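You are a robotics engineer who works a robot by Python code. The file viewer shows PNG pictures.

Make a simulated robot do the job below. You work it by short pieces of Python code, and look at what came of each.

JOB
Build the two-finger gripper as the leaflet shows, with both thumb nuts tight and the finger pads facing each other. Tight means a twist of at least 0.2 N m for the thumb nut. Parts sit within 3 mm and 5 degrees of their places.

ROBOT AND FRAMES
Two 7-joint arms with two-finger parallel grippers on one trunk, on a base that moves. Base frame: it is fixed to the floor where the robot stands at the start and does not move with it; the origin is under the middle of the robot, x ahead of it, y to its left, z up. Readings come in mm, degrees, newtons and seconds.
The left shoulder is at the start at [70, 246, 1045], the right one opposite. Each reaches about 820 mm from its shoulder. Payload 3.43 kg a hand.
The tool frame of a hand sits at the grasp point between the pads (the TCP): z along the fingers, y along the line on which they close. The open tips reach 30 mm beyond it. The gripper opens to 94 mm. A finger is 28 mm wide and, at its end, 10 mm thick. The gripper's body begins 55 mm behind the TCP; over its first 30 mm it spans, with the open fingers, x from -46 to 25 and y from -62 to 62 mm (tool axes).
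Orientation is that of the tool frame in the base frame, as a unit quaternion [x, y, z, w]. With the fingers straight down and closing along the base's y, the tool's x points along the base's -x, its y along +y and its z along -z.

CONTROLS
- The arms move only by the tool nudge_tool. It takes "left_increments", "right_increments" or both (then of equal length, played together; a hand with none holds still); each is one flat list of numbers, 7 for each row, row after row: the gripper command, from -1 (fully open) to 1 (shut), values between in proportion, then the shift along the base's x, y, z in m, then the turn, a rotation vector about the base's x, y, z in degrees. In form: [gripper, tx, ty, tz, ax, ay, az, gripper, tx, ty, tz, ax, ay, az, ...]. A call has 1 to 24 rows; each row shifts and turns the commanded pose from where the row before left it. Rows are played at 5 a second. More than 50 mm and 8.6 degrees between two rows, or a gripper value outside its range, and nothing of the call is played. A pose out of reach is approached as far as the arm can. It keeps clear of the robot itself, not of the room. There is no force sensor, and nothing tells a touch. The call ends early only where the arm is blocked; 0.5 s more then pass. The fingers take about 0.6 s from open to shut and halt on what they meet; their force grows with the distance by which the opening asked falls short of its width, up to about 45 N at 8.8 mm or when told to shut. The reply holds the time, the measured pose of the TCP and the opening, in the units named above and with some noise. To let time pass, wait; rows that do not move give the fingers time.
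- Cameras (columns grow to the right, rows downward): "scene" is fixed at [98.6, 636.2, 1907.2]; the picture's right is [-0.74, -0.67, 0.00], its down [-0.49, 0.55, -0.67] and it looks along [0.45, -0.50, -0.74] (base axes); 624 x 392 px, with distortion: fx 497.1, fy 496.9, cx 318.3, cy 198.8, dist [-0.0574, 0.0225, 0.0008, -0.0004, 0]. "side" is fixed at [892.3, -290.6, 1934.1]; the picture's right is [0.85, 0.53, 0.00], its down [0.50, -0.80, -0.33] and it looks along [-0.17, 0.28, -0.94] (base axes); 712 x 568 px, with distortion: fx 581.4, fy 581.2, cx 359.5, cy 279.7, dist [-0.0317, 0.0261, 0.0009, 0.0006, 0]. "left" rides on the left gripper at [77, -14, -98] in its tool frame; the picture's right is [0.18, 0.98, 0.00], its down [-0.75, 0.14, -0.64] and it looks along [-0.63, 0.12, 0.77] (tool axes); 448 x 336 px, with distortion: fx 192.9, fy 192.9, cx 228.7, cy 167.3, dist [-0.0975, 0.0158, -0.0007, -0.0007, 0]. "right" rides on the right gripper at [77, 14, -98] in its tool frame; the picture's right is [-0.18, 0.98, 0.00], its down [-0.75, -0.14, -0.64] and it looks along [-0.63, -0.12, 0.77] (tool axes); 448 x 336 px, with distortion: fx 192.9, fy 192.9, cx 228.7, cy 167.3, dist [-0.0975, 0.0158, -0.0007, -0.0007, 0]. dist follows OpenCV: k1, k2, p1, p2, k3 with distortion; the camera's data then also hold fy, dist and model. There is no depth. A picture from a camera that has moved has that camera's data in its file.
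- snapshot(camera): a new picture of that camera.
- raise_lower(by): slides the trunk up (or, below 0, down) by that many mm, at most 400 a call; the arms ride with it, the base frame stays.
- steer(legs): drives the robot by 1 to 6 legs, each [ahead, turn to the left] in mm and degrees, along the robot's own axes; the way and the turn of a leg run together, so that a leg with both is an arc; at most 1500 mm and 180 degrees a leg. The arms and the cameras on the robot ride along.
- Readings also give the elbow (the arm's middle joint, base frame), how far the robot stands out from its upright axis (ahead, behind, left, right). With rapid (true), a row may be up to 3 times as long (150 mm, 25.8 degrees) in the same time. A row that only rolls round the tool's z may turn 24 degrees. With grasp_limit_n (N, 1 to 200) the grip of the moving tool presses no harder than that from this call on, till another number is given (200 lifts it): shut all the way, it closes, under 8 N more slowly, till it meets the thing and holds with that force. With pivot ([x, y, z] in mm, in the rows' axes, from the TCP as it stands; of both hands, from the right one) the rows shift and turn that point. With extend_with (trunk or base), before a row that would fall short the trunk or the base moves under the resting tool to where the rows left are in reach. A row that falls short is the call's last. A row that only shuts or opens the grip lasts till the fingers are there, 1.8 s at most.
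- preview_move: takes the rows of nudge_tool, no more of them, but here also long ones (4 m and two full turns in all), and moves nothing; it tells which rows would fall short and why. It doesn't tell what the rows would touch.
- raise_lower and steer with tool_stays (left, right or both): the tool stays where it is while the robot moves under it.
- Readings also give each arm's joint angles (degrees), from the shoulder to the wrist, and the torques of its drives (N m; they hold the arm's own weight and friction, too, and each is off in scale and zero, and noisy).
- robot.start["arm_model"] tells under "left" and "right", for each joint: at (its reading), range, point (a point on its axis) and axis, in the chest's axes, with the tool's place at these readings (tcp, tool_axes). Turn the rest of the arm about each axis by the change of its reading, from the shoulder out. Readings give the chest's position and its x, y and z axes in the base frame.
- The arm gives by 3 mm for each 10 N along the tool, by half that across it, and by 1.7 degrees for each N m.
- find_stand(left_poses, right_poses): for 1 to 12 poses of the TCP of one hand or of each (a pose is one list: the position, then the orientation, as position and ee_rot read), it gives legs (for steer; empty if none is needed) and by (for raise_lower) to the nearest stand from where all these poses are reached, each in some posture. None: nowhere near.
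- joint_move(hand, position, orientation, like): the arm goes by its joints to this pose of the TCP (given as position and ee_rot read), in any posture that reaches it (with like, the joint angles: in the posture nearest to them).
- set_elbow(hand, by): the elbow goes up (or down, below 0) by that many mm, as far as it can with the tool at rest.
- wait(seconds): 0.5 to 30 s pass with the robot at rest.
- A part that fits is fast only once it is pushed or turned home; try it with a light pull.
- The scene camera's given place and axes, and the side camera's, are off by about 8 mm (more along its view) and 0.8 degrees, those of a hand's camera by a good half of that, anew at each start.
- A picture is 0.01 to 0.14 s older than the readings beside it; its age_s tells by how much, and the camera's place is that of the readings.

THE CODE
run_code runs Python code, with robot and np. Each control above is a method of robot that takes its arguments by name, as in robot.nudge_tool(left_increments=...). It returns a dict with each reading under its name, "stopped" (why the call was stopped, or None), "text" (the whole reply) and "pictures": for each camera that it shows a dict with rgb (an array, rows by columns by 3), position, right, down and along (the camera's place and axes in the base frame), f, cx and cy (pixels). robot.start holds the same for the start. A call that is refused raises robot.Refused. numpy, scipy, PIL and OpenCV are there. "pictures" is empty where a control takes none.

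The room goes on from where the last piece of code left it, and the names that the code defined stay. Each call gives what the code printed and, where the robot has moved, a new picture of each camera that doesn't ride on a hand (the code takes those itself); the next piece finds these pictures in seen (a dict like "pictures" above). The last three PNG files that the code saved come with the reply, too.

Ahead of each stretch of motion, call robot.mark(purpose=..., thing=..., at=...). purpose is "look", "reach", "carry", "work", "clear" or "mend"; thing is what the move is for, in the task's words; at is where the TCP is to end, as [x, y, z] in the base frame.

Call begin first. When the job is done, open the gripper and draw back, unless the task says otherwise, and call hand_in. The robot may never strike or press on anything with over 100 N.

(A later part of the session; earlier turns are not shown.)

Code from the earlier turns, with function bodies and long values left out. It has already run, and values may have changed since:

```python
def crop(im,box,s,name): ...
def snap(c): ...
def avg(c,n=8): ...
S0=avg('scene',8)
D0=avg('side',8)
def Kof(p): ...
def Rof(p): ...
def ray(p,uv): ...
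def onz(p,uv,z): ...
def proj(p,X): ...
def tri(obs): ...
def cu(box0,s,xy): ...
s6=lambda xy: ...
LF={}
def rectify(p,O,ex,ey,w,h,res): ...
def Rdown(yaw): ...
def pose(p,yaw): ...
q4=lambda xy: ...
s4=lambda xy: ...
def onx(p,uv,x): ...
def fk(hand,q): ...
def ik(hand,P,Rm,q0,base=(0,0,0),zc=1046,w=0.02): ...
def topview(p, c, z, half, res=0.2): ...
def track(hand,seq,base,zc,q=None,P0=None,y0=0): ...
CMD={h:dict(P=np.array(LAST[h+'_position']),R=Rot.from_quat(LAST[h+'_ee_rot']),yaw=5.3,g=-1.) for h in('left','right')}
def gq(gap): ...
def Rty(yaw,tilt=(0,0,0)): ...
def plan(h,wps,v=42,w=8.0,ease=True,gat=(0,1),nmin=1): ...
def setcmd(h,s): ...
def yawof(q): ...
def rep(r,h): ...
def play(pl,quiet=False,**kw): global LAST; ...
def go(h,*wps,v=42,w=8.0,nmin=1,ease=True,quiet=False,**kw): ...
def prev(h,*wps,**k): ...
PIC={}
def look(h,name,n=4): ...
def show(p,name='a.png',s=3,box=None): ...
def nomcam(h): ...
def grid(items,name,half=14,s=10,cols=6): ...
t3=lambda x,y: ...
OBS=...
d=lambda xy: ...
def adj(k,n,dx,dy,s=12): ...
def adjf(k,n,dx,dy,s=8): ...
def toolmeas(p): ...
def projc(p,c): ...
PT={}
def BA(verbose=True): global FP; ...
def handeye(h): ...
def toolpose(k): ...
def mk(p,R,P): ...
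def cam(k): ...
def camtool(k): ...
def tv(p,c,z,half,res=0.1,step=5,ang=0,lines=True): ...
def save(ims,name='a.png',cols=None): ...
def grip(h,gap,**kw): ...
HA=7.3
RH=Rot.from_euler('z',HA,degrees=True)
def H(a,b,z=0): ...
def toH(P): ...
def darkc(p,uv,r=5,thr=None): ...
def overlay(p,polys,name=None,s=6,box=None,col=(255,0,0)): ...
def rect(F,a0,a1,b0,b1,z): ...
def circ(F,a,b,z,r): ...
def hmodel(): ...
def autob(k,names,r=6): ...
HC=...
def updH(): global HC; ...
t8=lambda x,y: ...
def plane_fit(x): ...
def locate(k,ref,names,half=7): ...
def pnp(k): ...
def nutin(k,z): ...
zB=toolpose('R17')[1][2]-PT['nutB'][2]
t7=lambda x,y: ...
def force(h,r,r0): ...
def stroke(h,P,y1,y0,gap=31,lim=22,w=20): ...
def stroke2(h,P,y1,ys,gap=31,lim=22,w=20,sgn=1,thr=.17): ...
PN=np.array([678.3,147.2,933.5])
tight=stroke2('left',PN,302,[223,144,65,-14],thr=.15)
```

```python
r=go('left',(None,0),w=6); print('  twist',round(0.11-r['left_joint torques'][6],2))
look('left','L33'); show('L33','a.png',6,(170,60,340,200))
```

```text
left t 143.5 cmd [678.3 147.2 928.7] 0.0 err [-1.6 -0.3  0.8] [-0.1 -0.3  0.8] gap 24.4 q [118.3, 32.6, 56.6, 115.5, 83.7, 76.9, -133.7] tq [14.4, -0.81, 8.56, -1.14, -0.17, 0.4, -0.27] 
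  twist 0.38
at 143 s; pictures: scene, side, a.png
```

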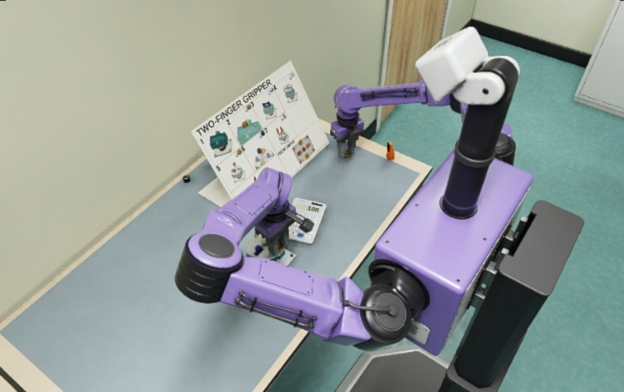

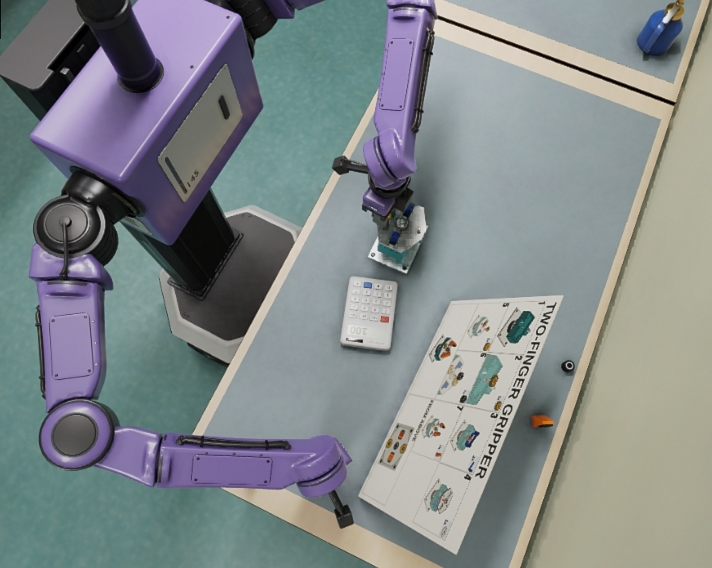

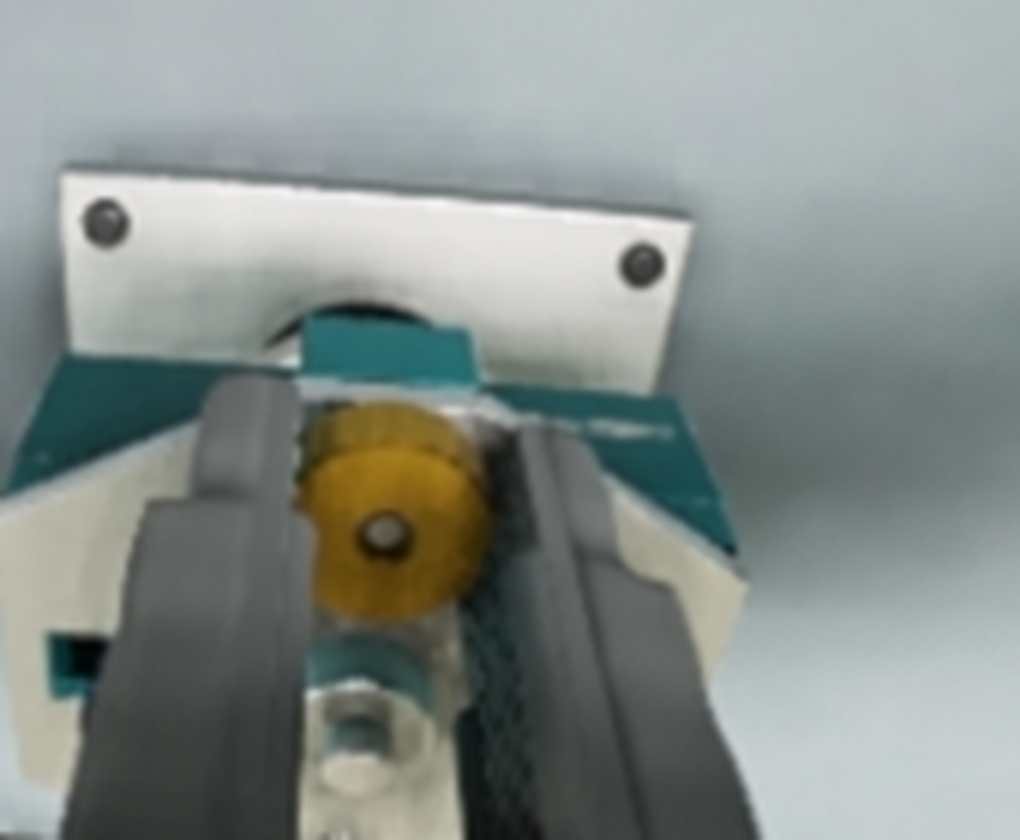

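```python
cD,cS=cam('D0'),cam('S0')
s6=lambda xy:cu((180,50),6,xy)
for k,a,b in [('TL',(563.5,295),s6((66,487))),('TR',(457,554.5),s6((665,62))),('BL',(451,300.5),s6((383,1024))),('BR',(359,496),s6((897,555)))]:
    LF[k],e=tri([(cD,np.array(a)),(cS,np.array(b))]); print(k,LF[k],e)
ZT=800.6
print('stand corner',onz(cS,s6((108,858)),ZT+1),onz(cam('L14'),t3(1270,504),ZT+1))
print('knob',*tri([(cD,np.array(cu((510,345),10,(594,204)))),(cS,np.array(s6((39,765)))),(cam('L14'),np.array(t3(1331,563)))]))
for uv in [(675,104),(521,567),(594,360)]: print(uv,onz(cD,uv,ZT))
crop(D0['rgb'],(500,280,660,480),8,'a.png')
crop(S0['rgb'],(100,100,260,260),8,'b.png')
save([tv(cD,(1130,-28),z,30,.1) for z in(ZT,ZT+22,ZT+70)]+[tv(cD,(725,-390),z,30,.1) for z in(ZT,ZT+22,ZT+70)],'c.png',3)
```

```text
TL [1023.93  109.9  1066.86] [array([-0.1,  0. ]), array([-0.1, -0. ])]
TR [1062.82 -307.51 1065.02] [array([-1. ,  0.1]), array([-0.4, -0.1])]
BL [874.27  98.   806.51] [array([ 0.6, -0.1]), array([0.4, 0.1])]
BR [ 913.07 -320.58  806.  ] [array([-0.8,  0.1]), array([-0.5, -0. ])]
stand corner [1065.38  114.89  801.6 ] [1065.59  114.79  801.6 ]
knob [1133.41  101.63  814.37] [array([-0.6,  0.5]), array([ 0.3, -0.2]), array([ 1.4, -0.7])]
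(675, 104) [1082.86  799.6   800.6 ]
(521, 567) [1222.59 -267.18  800.6 ]
(594, 360) [1175.09  143.67  800.6 ]
at 143 s; pictures: a.png, b.png, c.png
```

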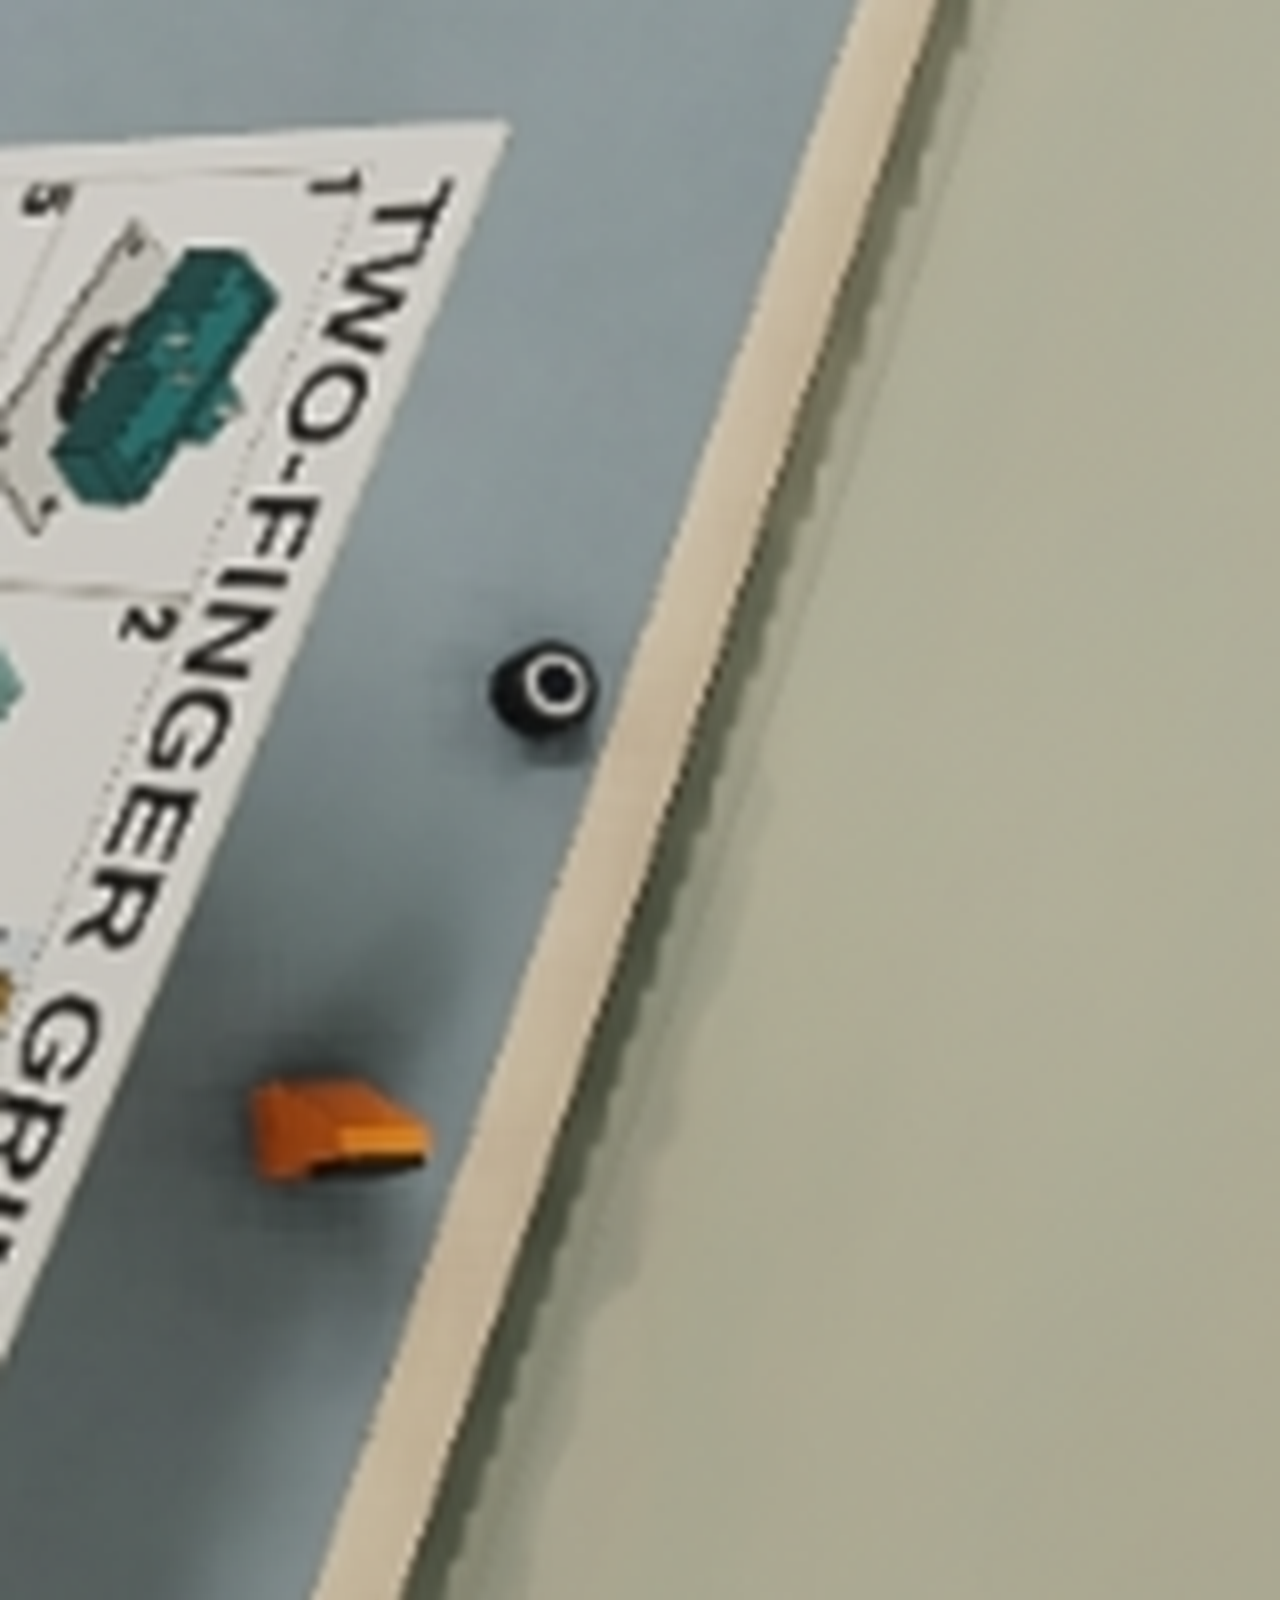

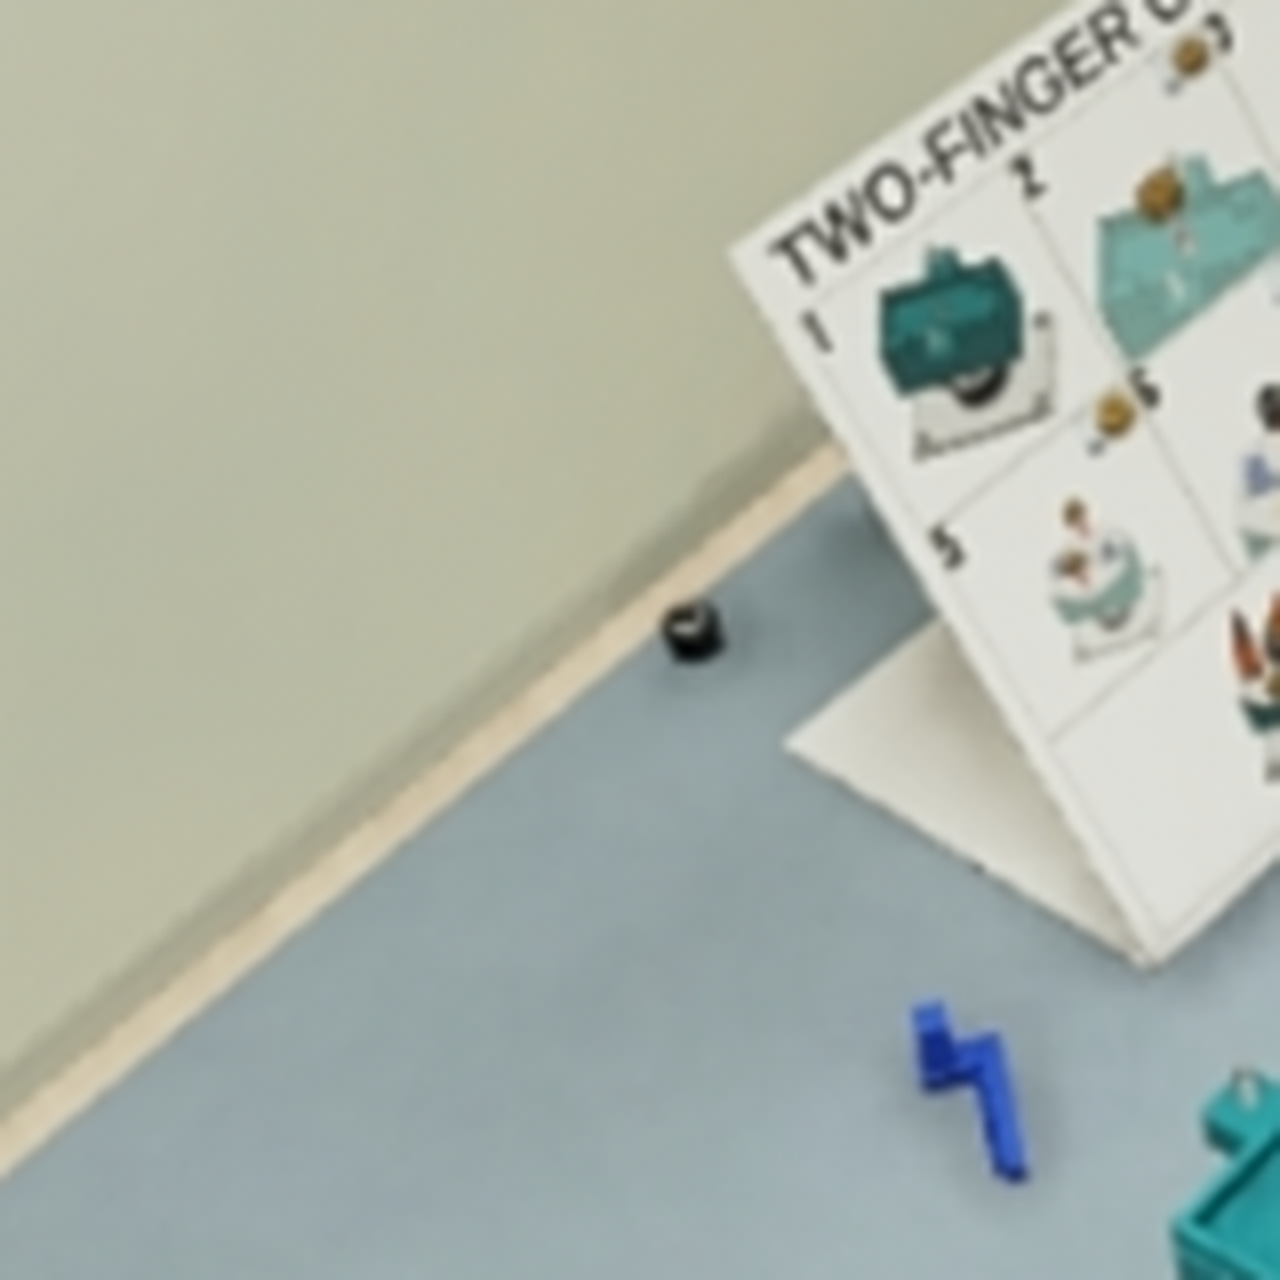

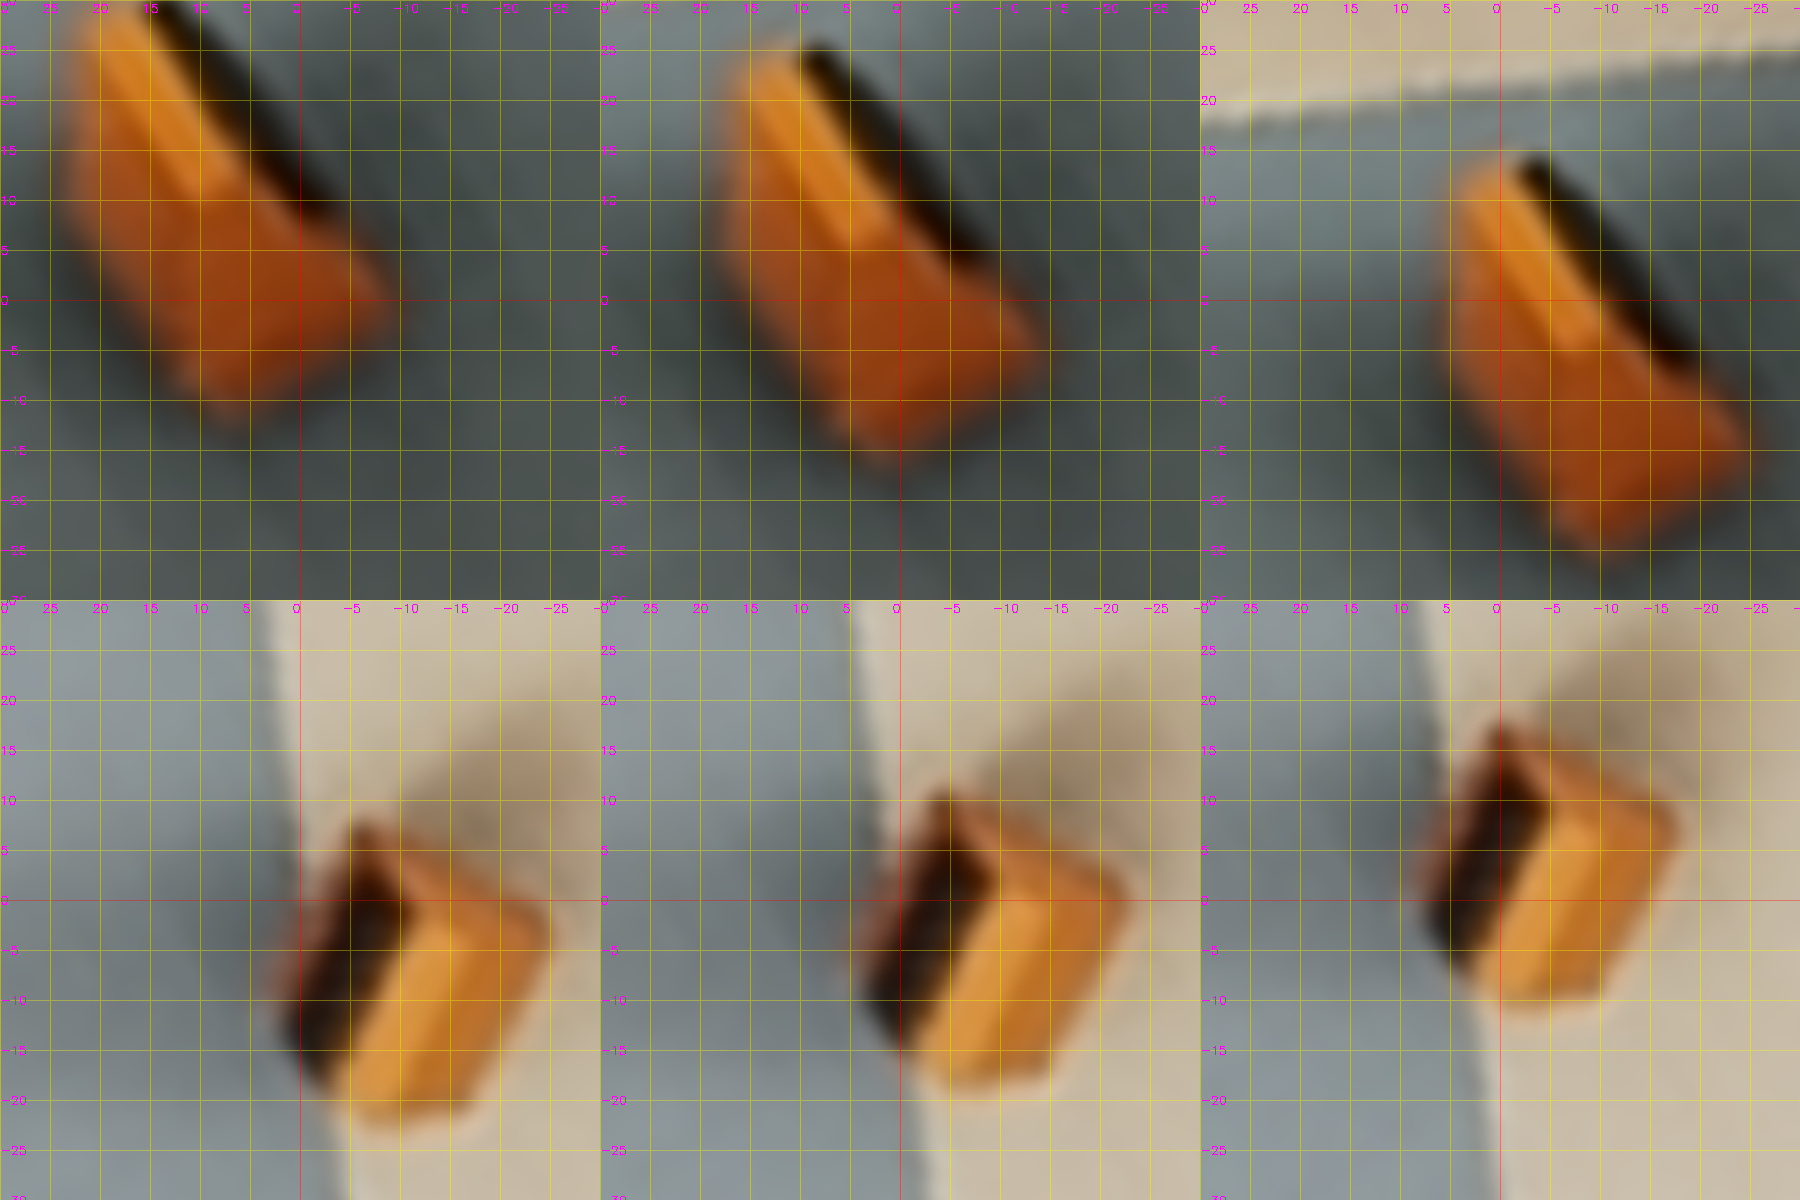

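```python
robot.mark(purpose='clear',thing='thumb nut (near stud)',at=[640,350,1000])
go('left',(None,None,33),quiet=True)
go('left',(CMD['left']['P']+[0,0,40],),v=25,quiet=True)
look('left','L34')
T=H(37,0,59)+[-0.8,1.3,-0.7]
prev('right',((825,-300,900),165),((760,-50,975),225),((T[0],T[1]-20,975),262),((T[0],T[1],962),268),(T,268),(T+[0,0,-12],-45))
robot.mark(purpose='carry',thing='thumb nut (far stud)',at=list(H(37,0,48)))
play({'left':plan('left',[((660,200,1000),15),((650,380,1010),60,45)]),'right':plan('right',[((825,-300,900),165),((760,-50,975),225),((T[0],T[1]-20,975),262),((T[0],T[1],962),268),(T,268)])})
look('right','R18'); show('R18','a.png')
overlay(cam('R18'),hmodel(),'b.png',7,(110,20,350,220)); show('L34','c.png',5,(130,40,350,220))
```

```text
right hand would fall short: row 3, 4, 5, 6, 7, 8, 9, 10, 11 (row 3: the arm would meet the other arm; short by 61.0 mm and 12.0 degrees; no clear posture reaches the last pose from here; it does with the base 200.0 mm ahead and 0.0 to the left and the trunk moved by -150.0; it does with the tool turned by [11.0, 11.0, 0.0] degrees about the base axes; with extend_with the robot looks for a place from which the rows are in reach)
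left t 148.8 cmd [ 650.  380. 1010.] 60.0 err [-1.1  1.   0.5] [-0.1  0.1 -0.4] gap 44.2 q [145.8, 74.8, 38.4, 120.6, 69.6, 104.7, -119.3] tq [10.67, -7.51, 10.38, -1.34, -0.03, 0.09, 0.11] 
right t 148.8 cmd [750.1 157.9 946.2] 268.0 err [-1.2 -1.2  0.4] [-0.2 -0.2  0.2] gap 25.3 q [82.8, -2.2, 96.8, 68.8, -61.3, -115.2, -154.5] tq [17.2, -1.5, 7.94, 1.11, -0.08, 0.09, 0.1]
at 149 s; pictures: scene, side, a.png, b.png, c.png
```

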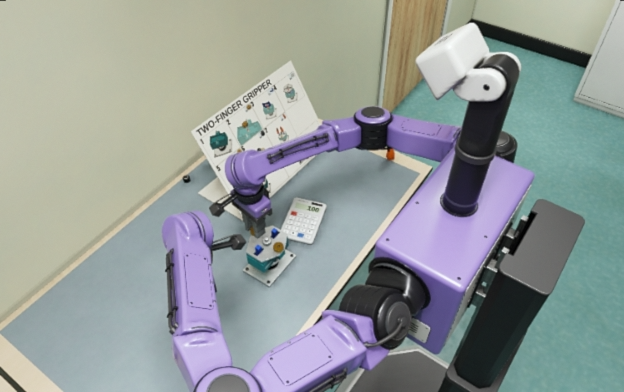

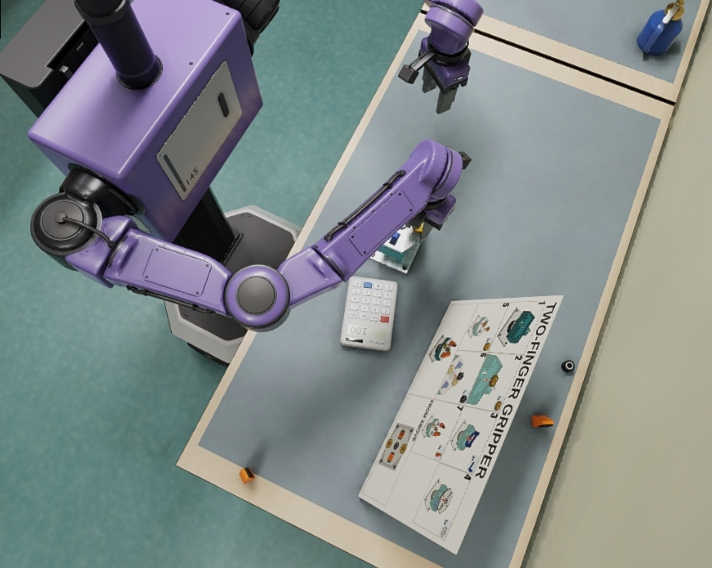

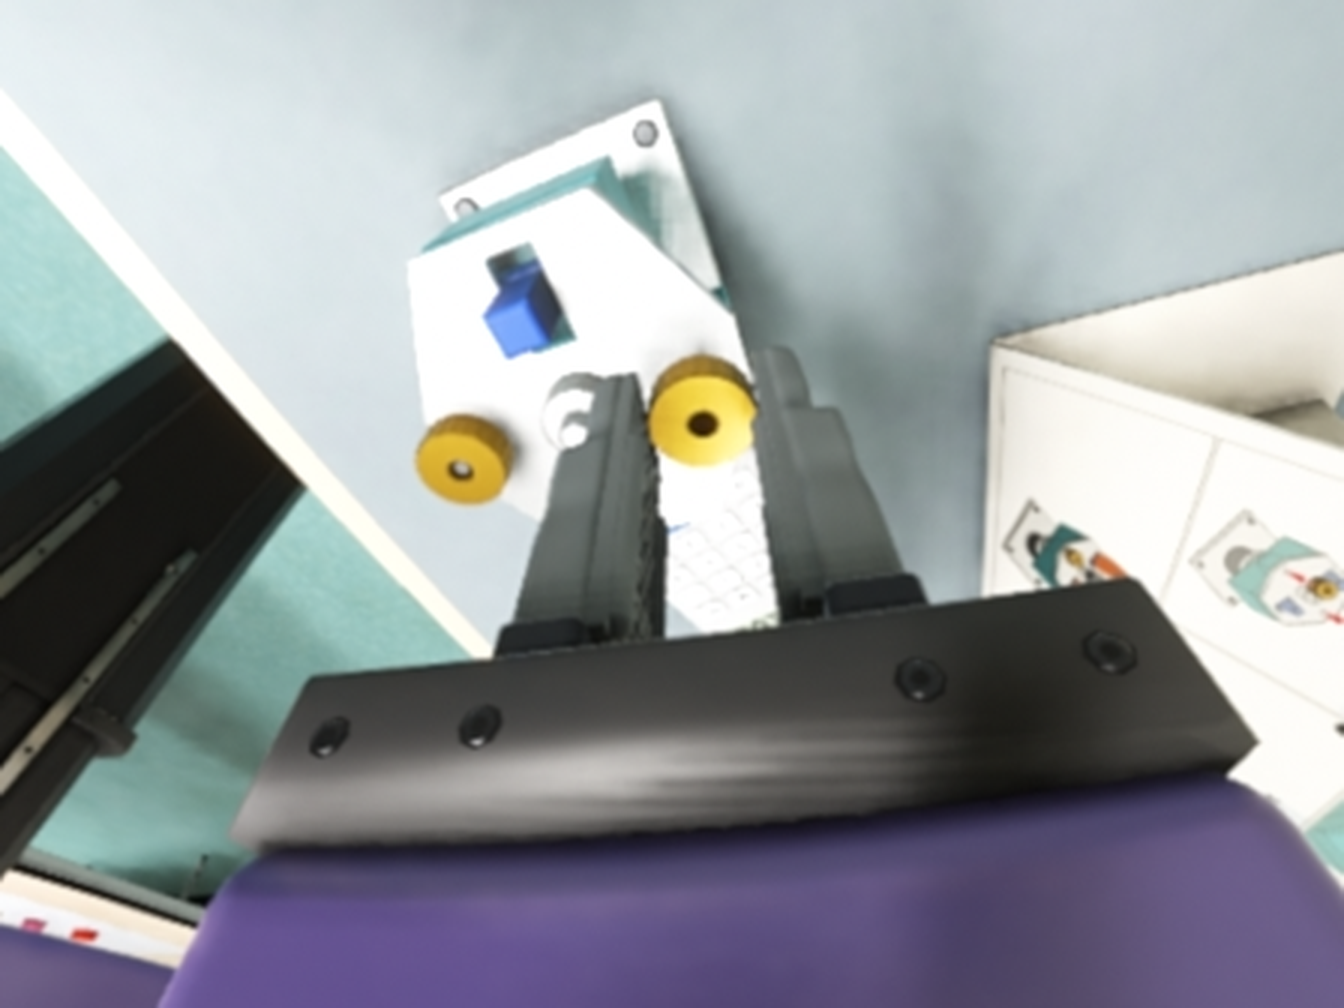

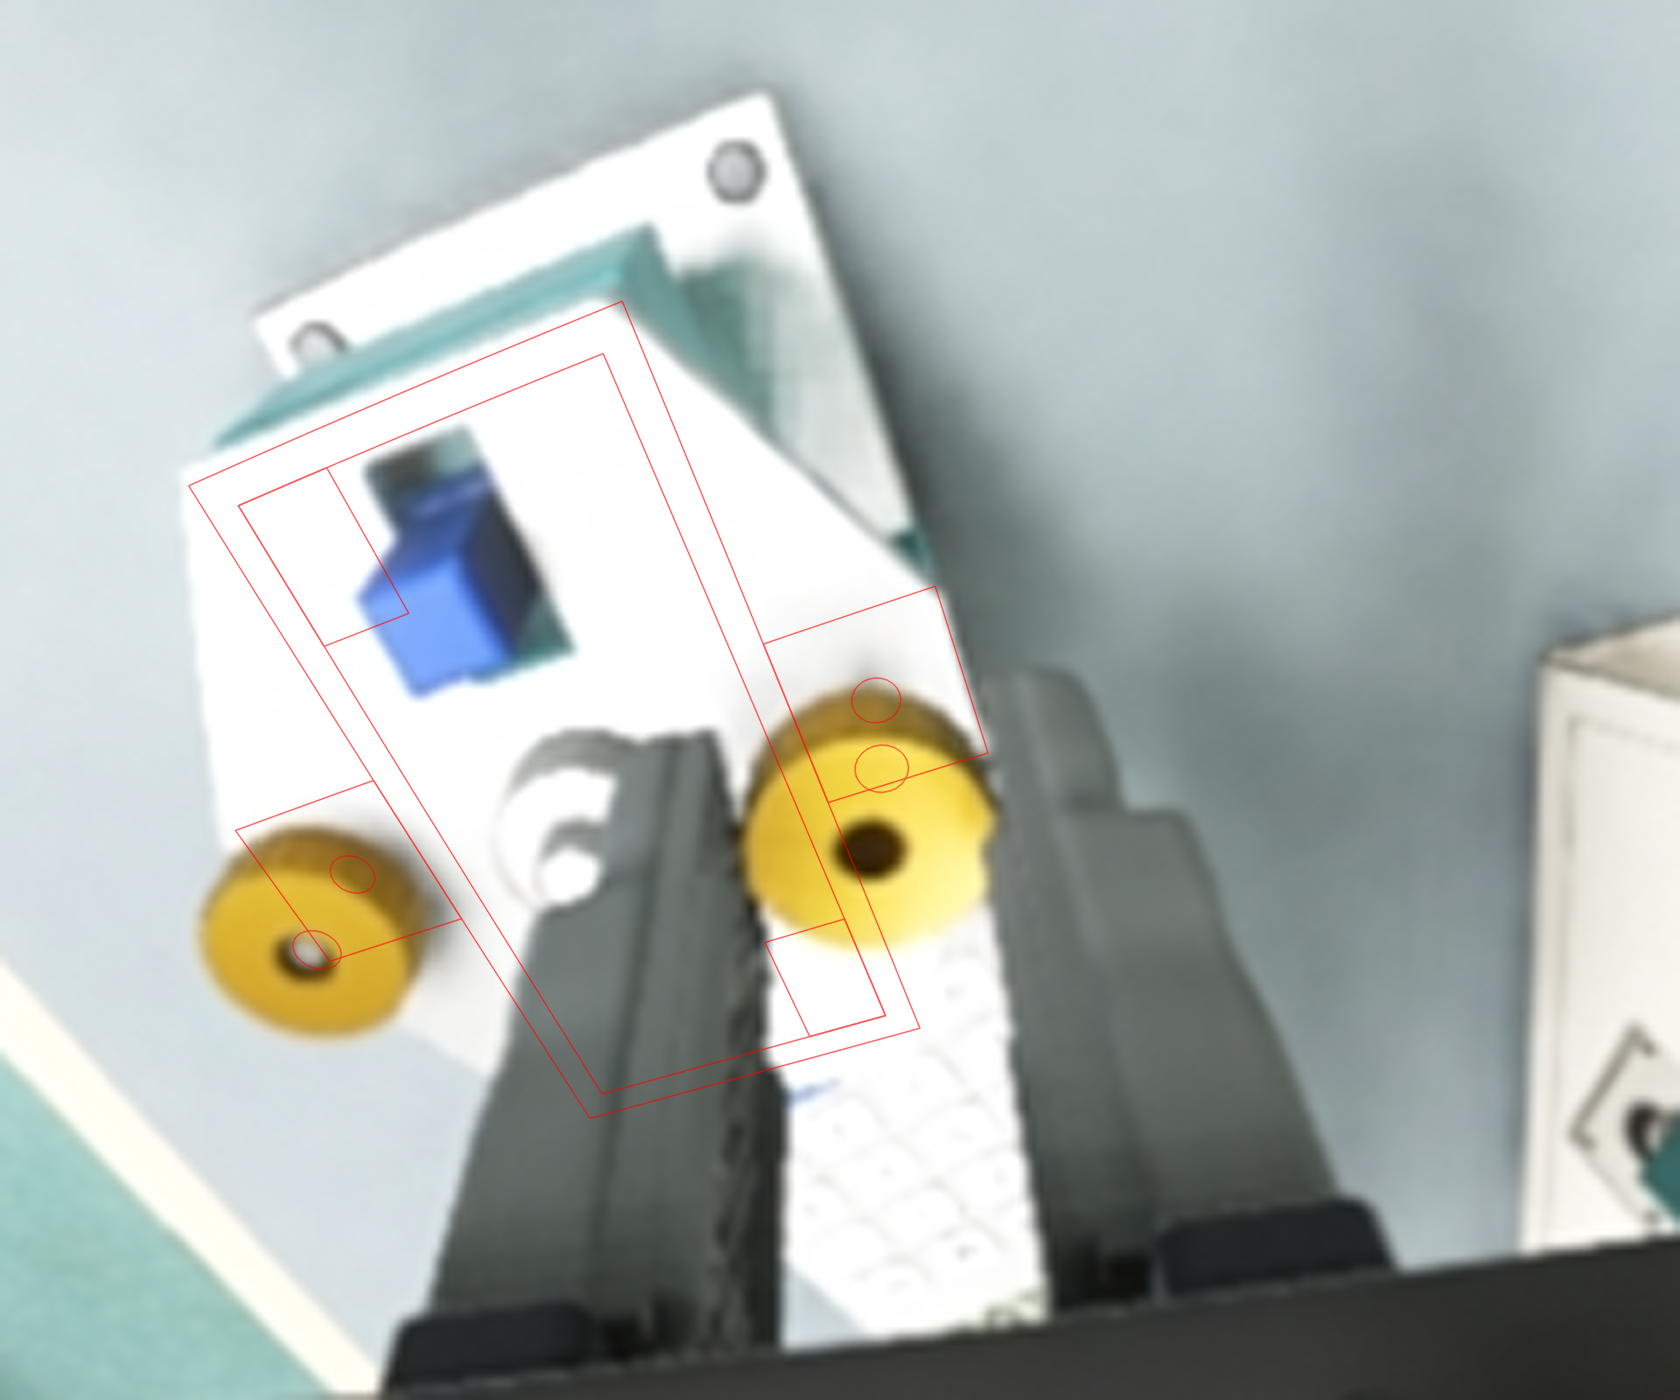

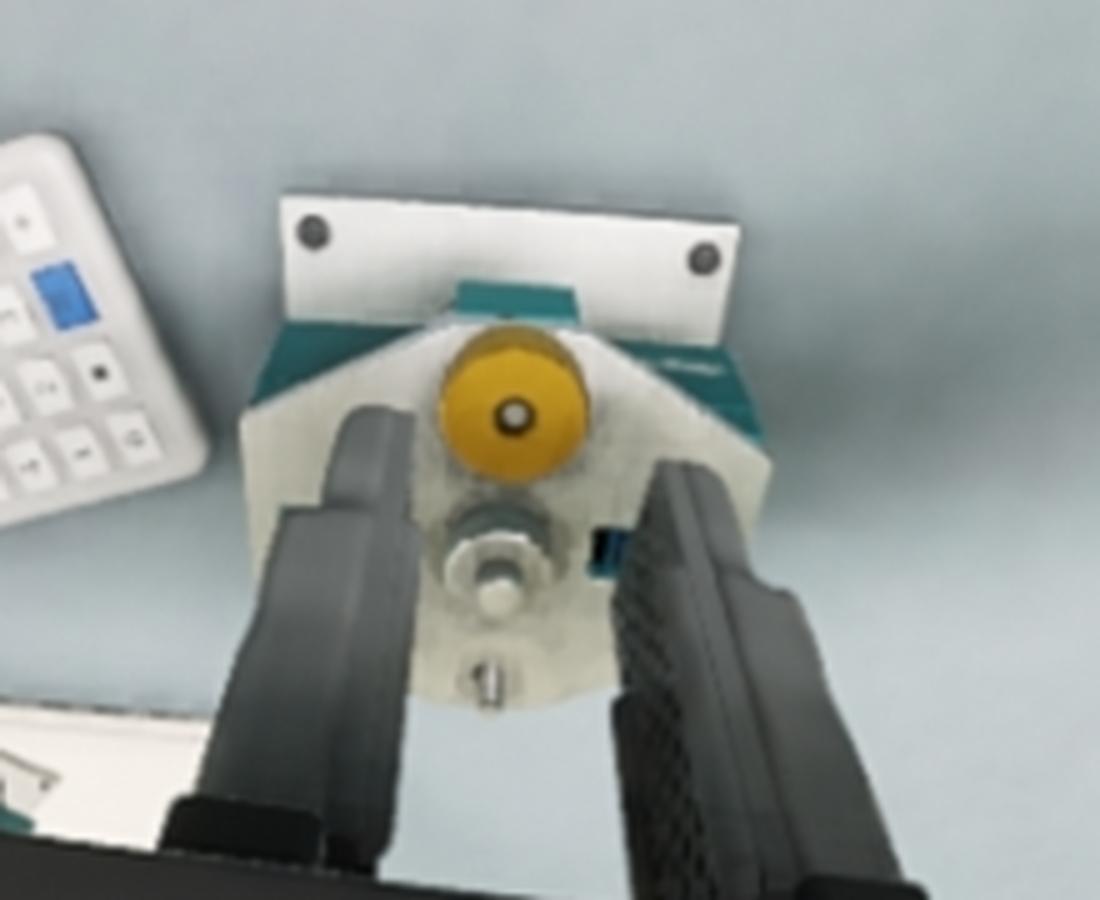

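```python
t7=lambda x,y:cu((110,20),7,(x,y))
PT['slotD']=H(5.8,19.6,4.3)
OBS['R18']={'bFL':t7(736,172),'studN':t7(309,950),'slotA':t7(361,464),'slotB':t7(469,424),'slotD':t7(576,651)}
pnp('R18'); print(PIC['R18']['res'])
Rt,Pt=toolpose('R18'); nB=nutin('R18',zB); print(nB,'nut',toH(Pt+Rt.apply(nB)))
del OBS['R18']['slotA'],OBS['R18']['slotB'],OBS['R18']['slotD']
pnp('R18'); print(PIC['R18']['res'])
Rt,Pt=toolpose('R18'); print(nB,'nut',toH(Pt+Rt.apply(nB)))
save([tv(cam('R18'),HC,HC[2]+4.3,55,.1,ang=HA)],'a.png')
prev('right',(CMD['right']['P']+[0,0,-12],268),(None,100),(None,-48))
```

```text
{'bFL': [1.5, -0.1], 'studN': [1.7, -0.1], 'slotA': [-0.4, 0.5], 'slotB': [-0.9, 0.0], 'slotD': [-0.1, -0.1]}
[ 0.15 -0.17 23.82] nut [34.37  0.7  34.7 ]
{'bFL': [0.1, -0.1], 'studN': [0.0, 0.1]}
[ 0.15 -0.17 23.82] nut [35.79  0.3  34.55]
every row is in reach
at 149 s; pictures: scene, side, a.png
```

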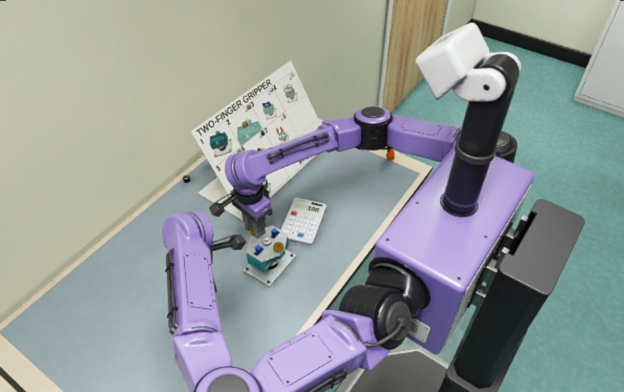

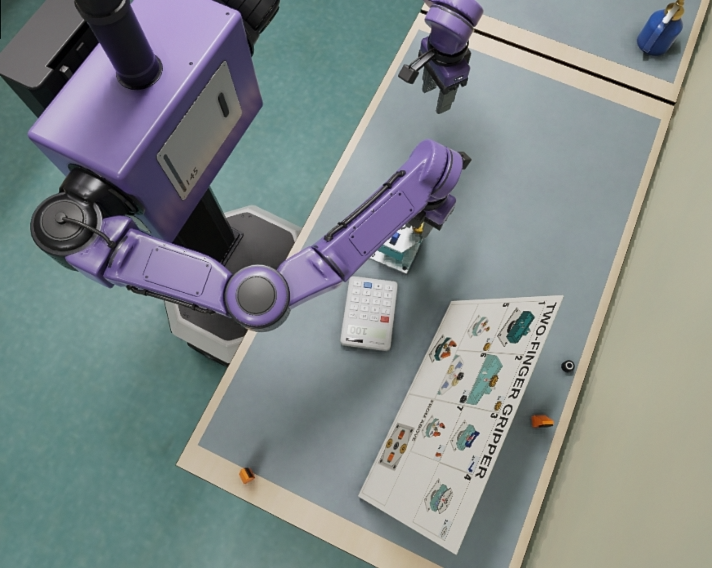

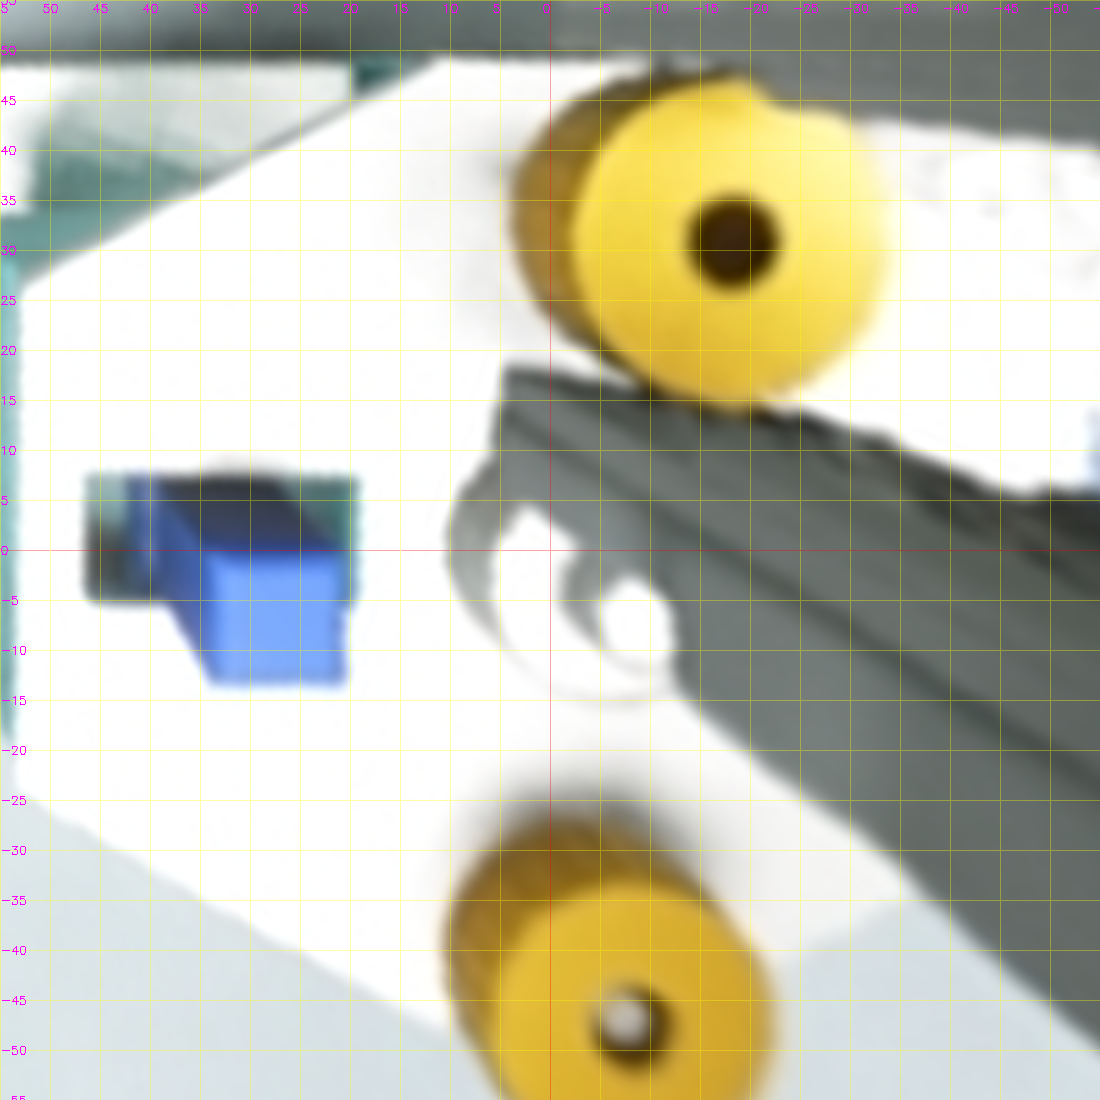

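```python
P=CMD['right']['P']+RH.apply([1.2,-0.3,0])
b=go('right',(P+[0,0,-2],),(P+[0,0,-8],),v=2.5,ease=False); print(force('right',b,PIC['R18']['read']))
if b['right_position'][2]-CMD['right']['P'][2]<2.5:
    r=go('right',(P+[0,0,-12.8],),v=2.5,ease=False); print(force('right',r,b))
look('right','R19'); locate('R19','R18',['bFL','studN'],5); print(PIC['R19']['res'])
Rt,Pt=toolpose('R19'); n=nutin('R19',zB); print(n,'nut',toH(Pt+Rt.apply(n)))
show('R19','a.png',6,(130,40,300,180))
```

```text
right t 149.9 cmd [751.3 157.7 938.2] 268.0 err [-1.3 -1.8 -1.8] [-0.2 -0.2  0.2] gap 25.3 q [82.1, -2.3, 96.3, 68.2, -62.4, -114.1, -155.5] tq [17.06, -1.41, 7.88, 1.21, -0.09, 0.11, 0.12] 
[-0.02 -0.05  0.25  0.02]
right t 150.6 cmd [751.3 157.7 933.4] 268.0 err [-0.  -0.9  2.6] [-0.  -0.2  0.2] gap 25.3 q [81.9, -2.4, 96.2, 68.0, -62.7, -113.7, -155.8] tq [14.64, -0.66, 5.83, 0.43, -0.2, -0.04, 0.1] 
[-0.43  0.79  5.98 -0.02]
{'bFL': [0.1, -0.1], 'studN': [-0.1, 0.1]}
[ 0.41 -0.12 23.82] nut [37.27  0.58 24.39]
at 151 s; pictures: scene, side, a.png
```

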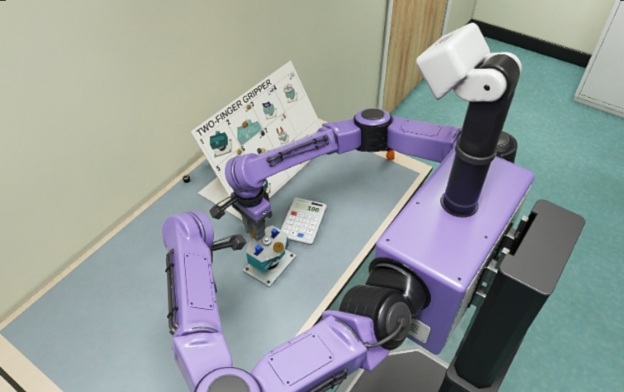

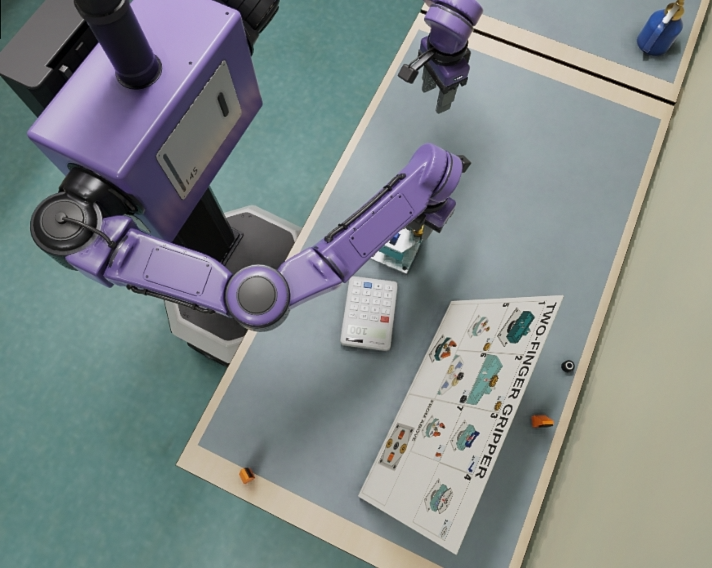

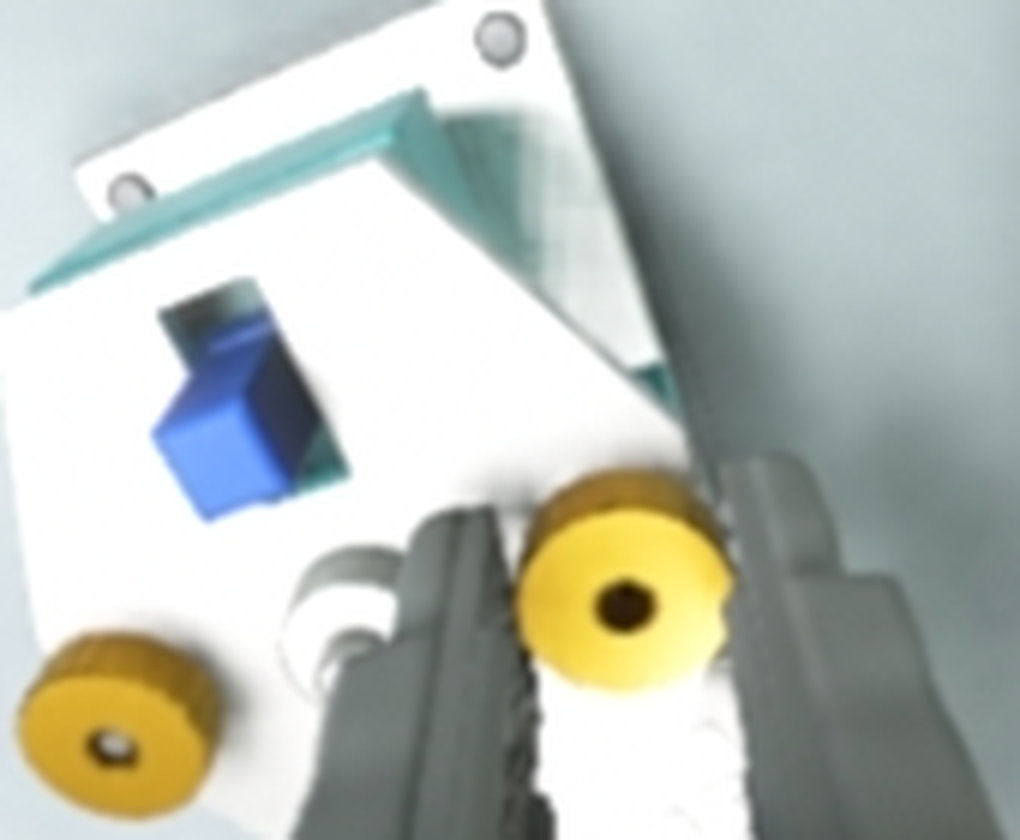

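```python
robot.mark(purpose='work',thing='thumb nut (far stud)',at=list(H(37,0,45)))
r=go('right',(None,-48),w=20); print(force('right',r,b))
look('right','R20')
PF=CMD['right']['P'].copy(); PF[2]=934.0
r=stroke('right',PF,268,-48)
look('right','R21')
save([tv(cam(k),H(37,0),HC[2]+17.8,20,.065,ang=HA) for k in('R20','R21')],'b.png'); show('R21','a.png')
```

```text
right t 154.5 cmd [751.3 157.7 933.4] -48.0 err [-0.6 -0.8 -0. ] [ 0.  -0.3 -0.1] gap 25.3 q [118.5, -15.1, 46.2, 68.1, -18.7, -72.3, 131.3] tq [14.82, 5.48, 3.31, -4.8, -0.41, -0.17, 0.18] 
[-6.25  3.3  -0.45  0.25]
right t 164.0 cmd [751.3 157.7 934. ] -48.0 err [-1.4 -0.3 -0.6] [-0.1  0.2  0.2] gap 24.4 q [118.2, -15.0, 46.3, 67.9, -18.7, -72.5, 131.0] tq [16.77, 4.99, 3.39, -5.7, -0.21, -0.36, 0.21] 
  dz -0.3 F [-5.76  3.4  -3.09  0.31] tq7 0.08 0.21 gap 24.6
at 164 s; pictures: scene, side, b.png, a.png
```

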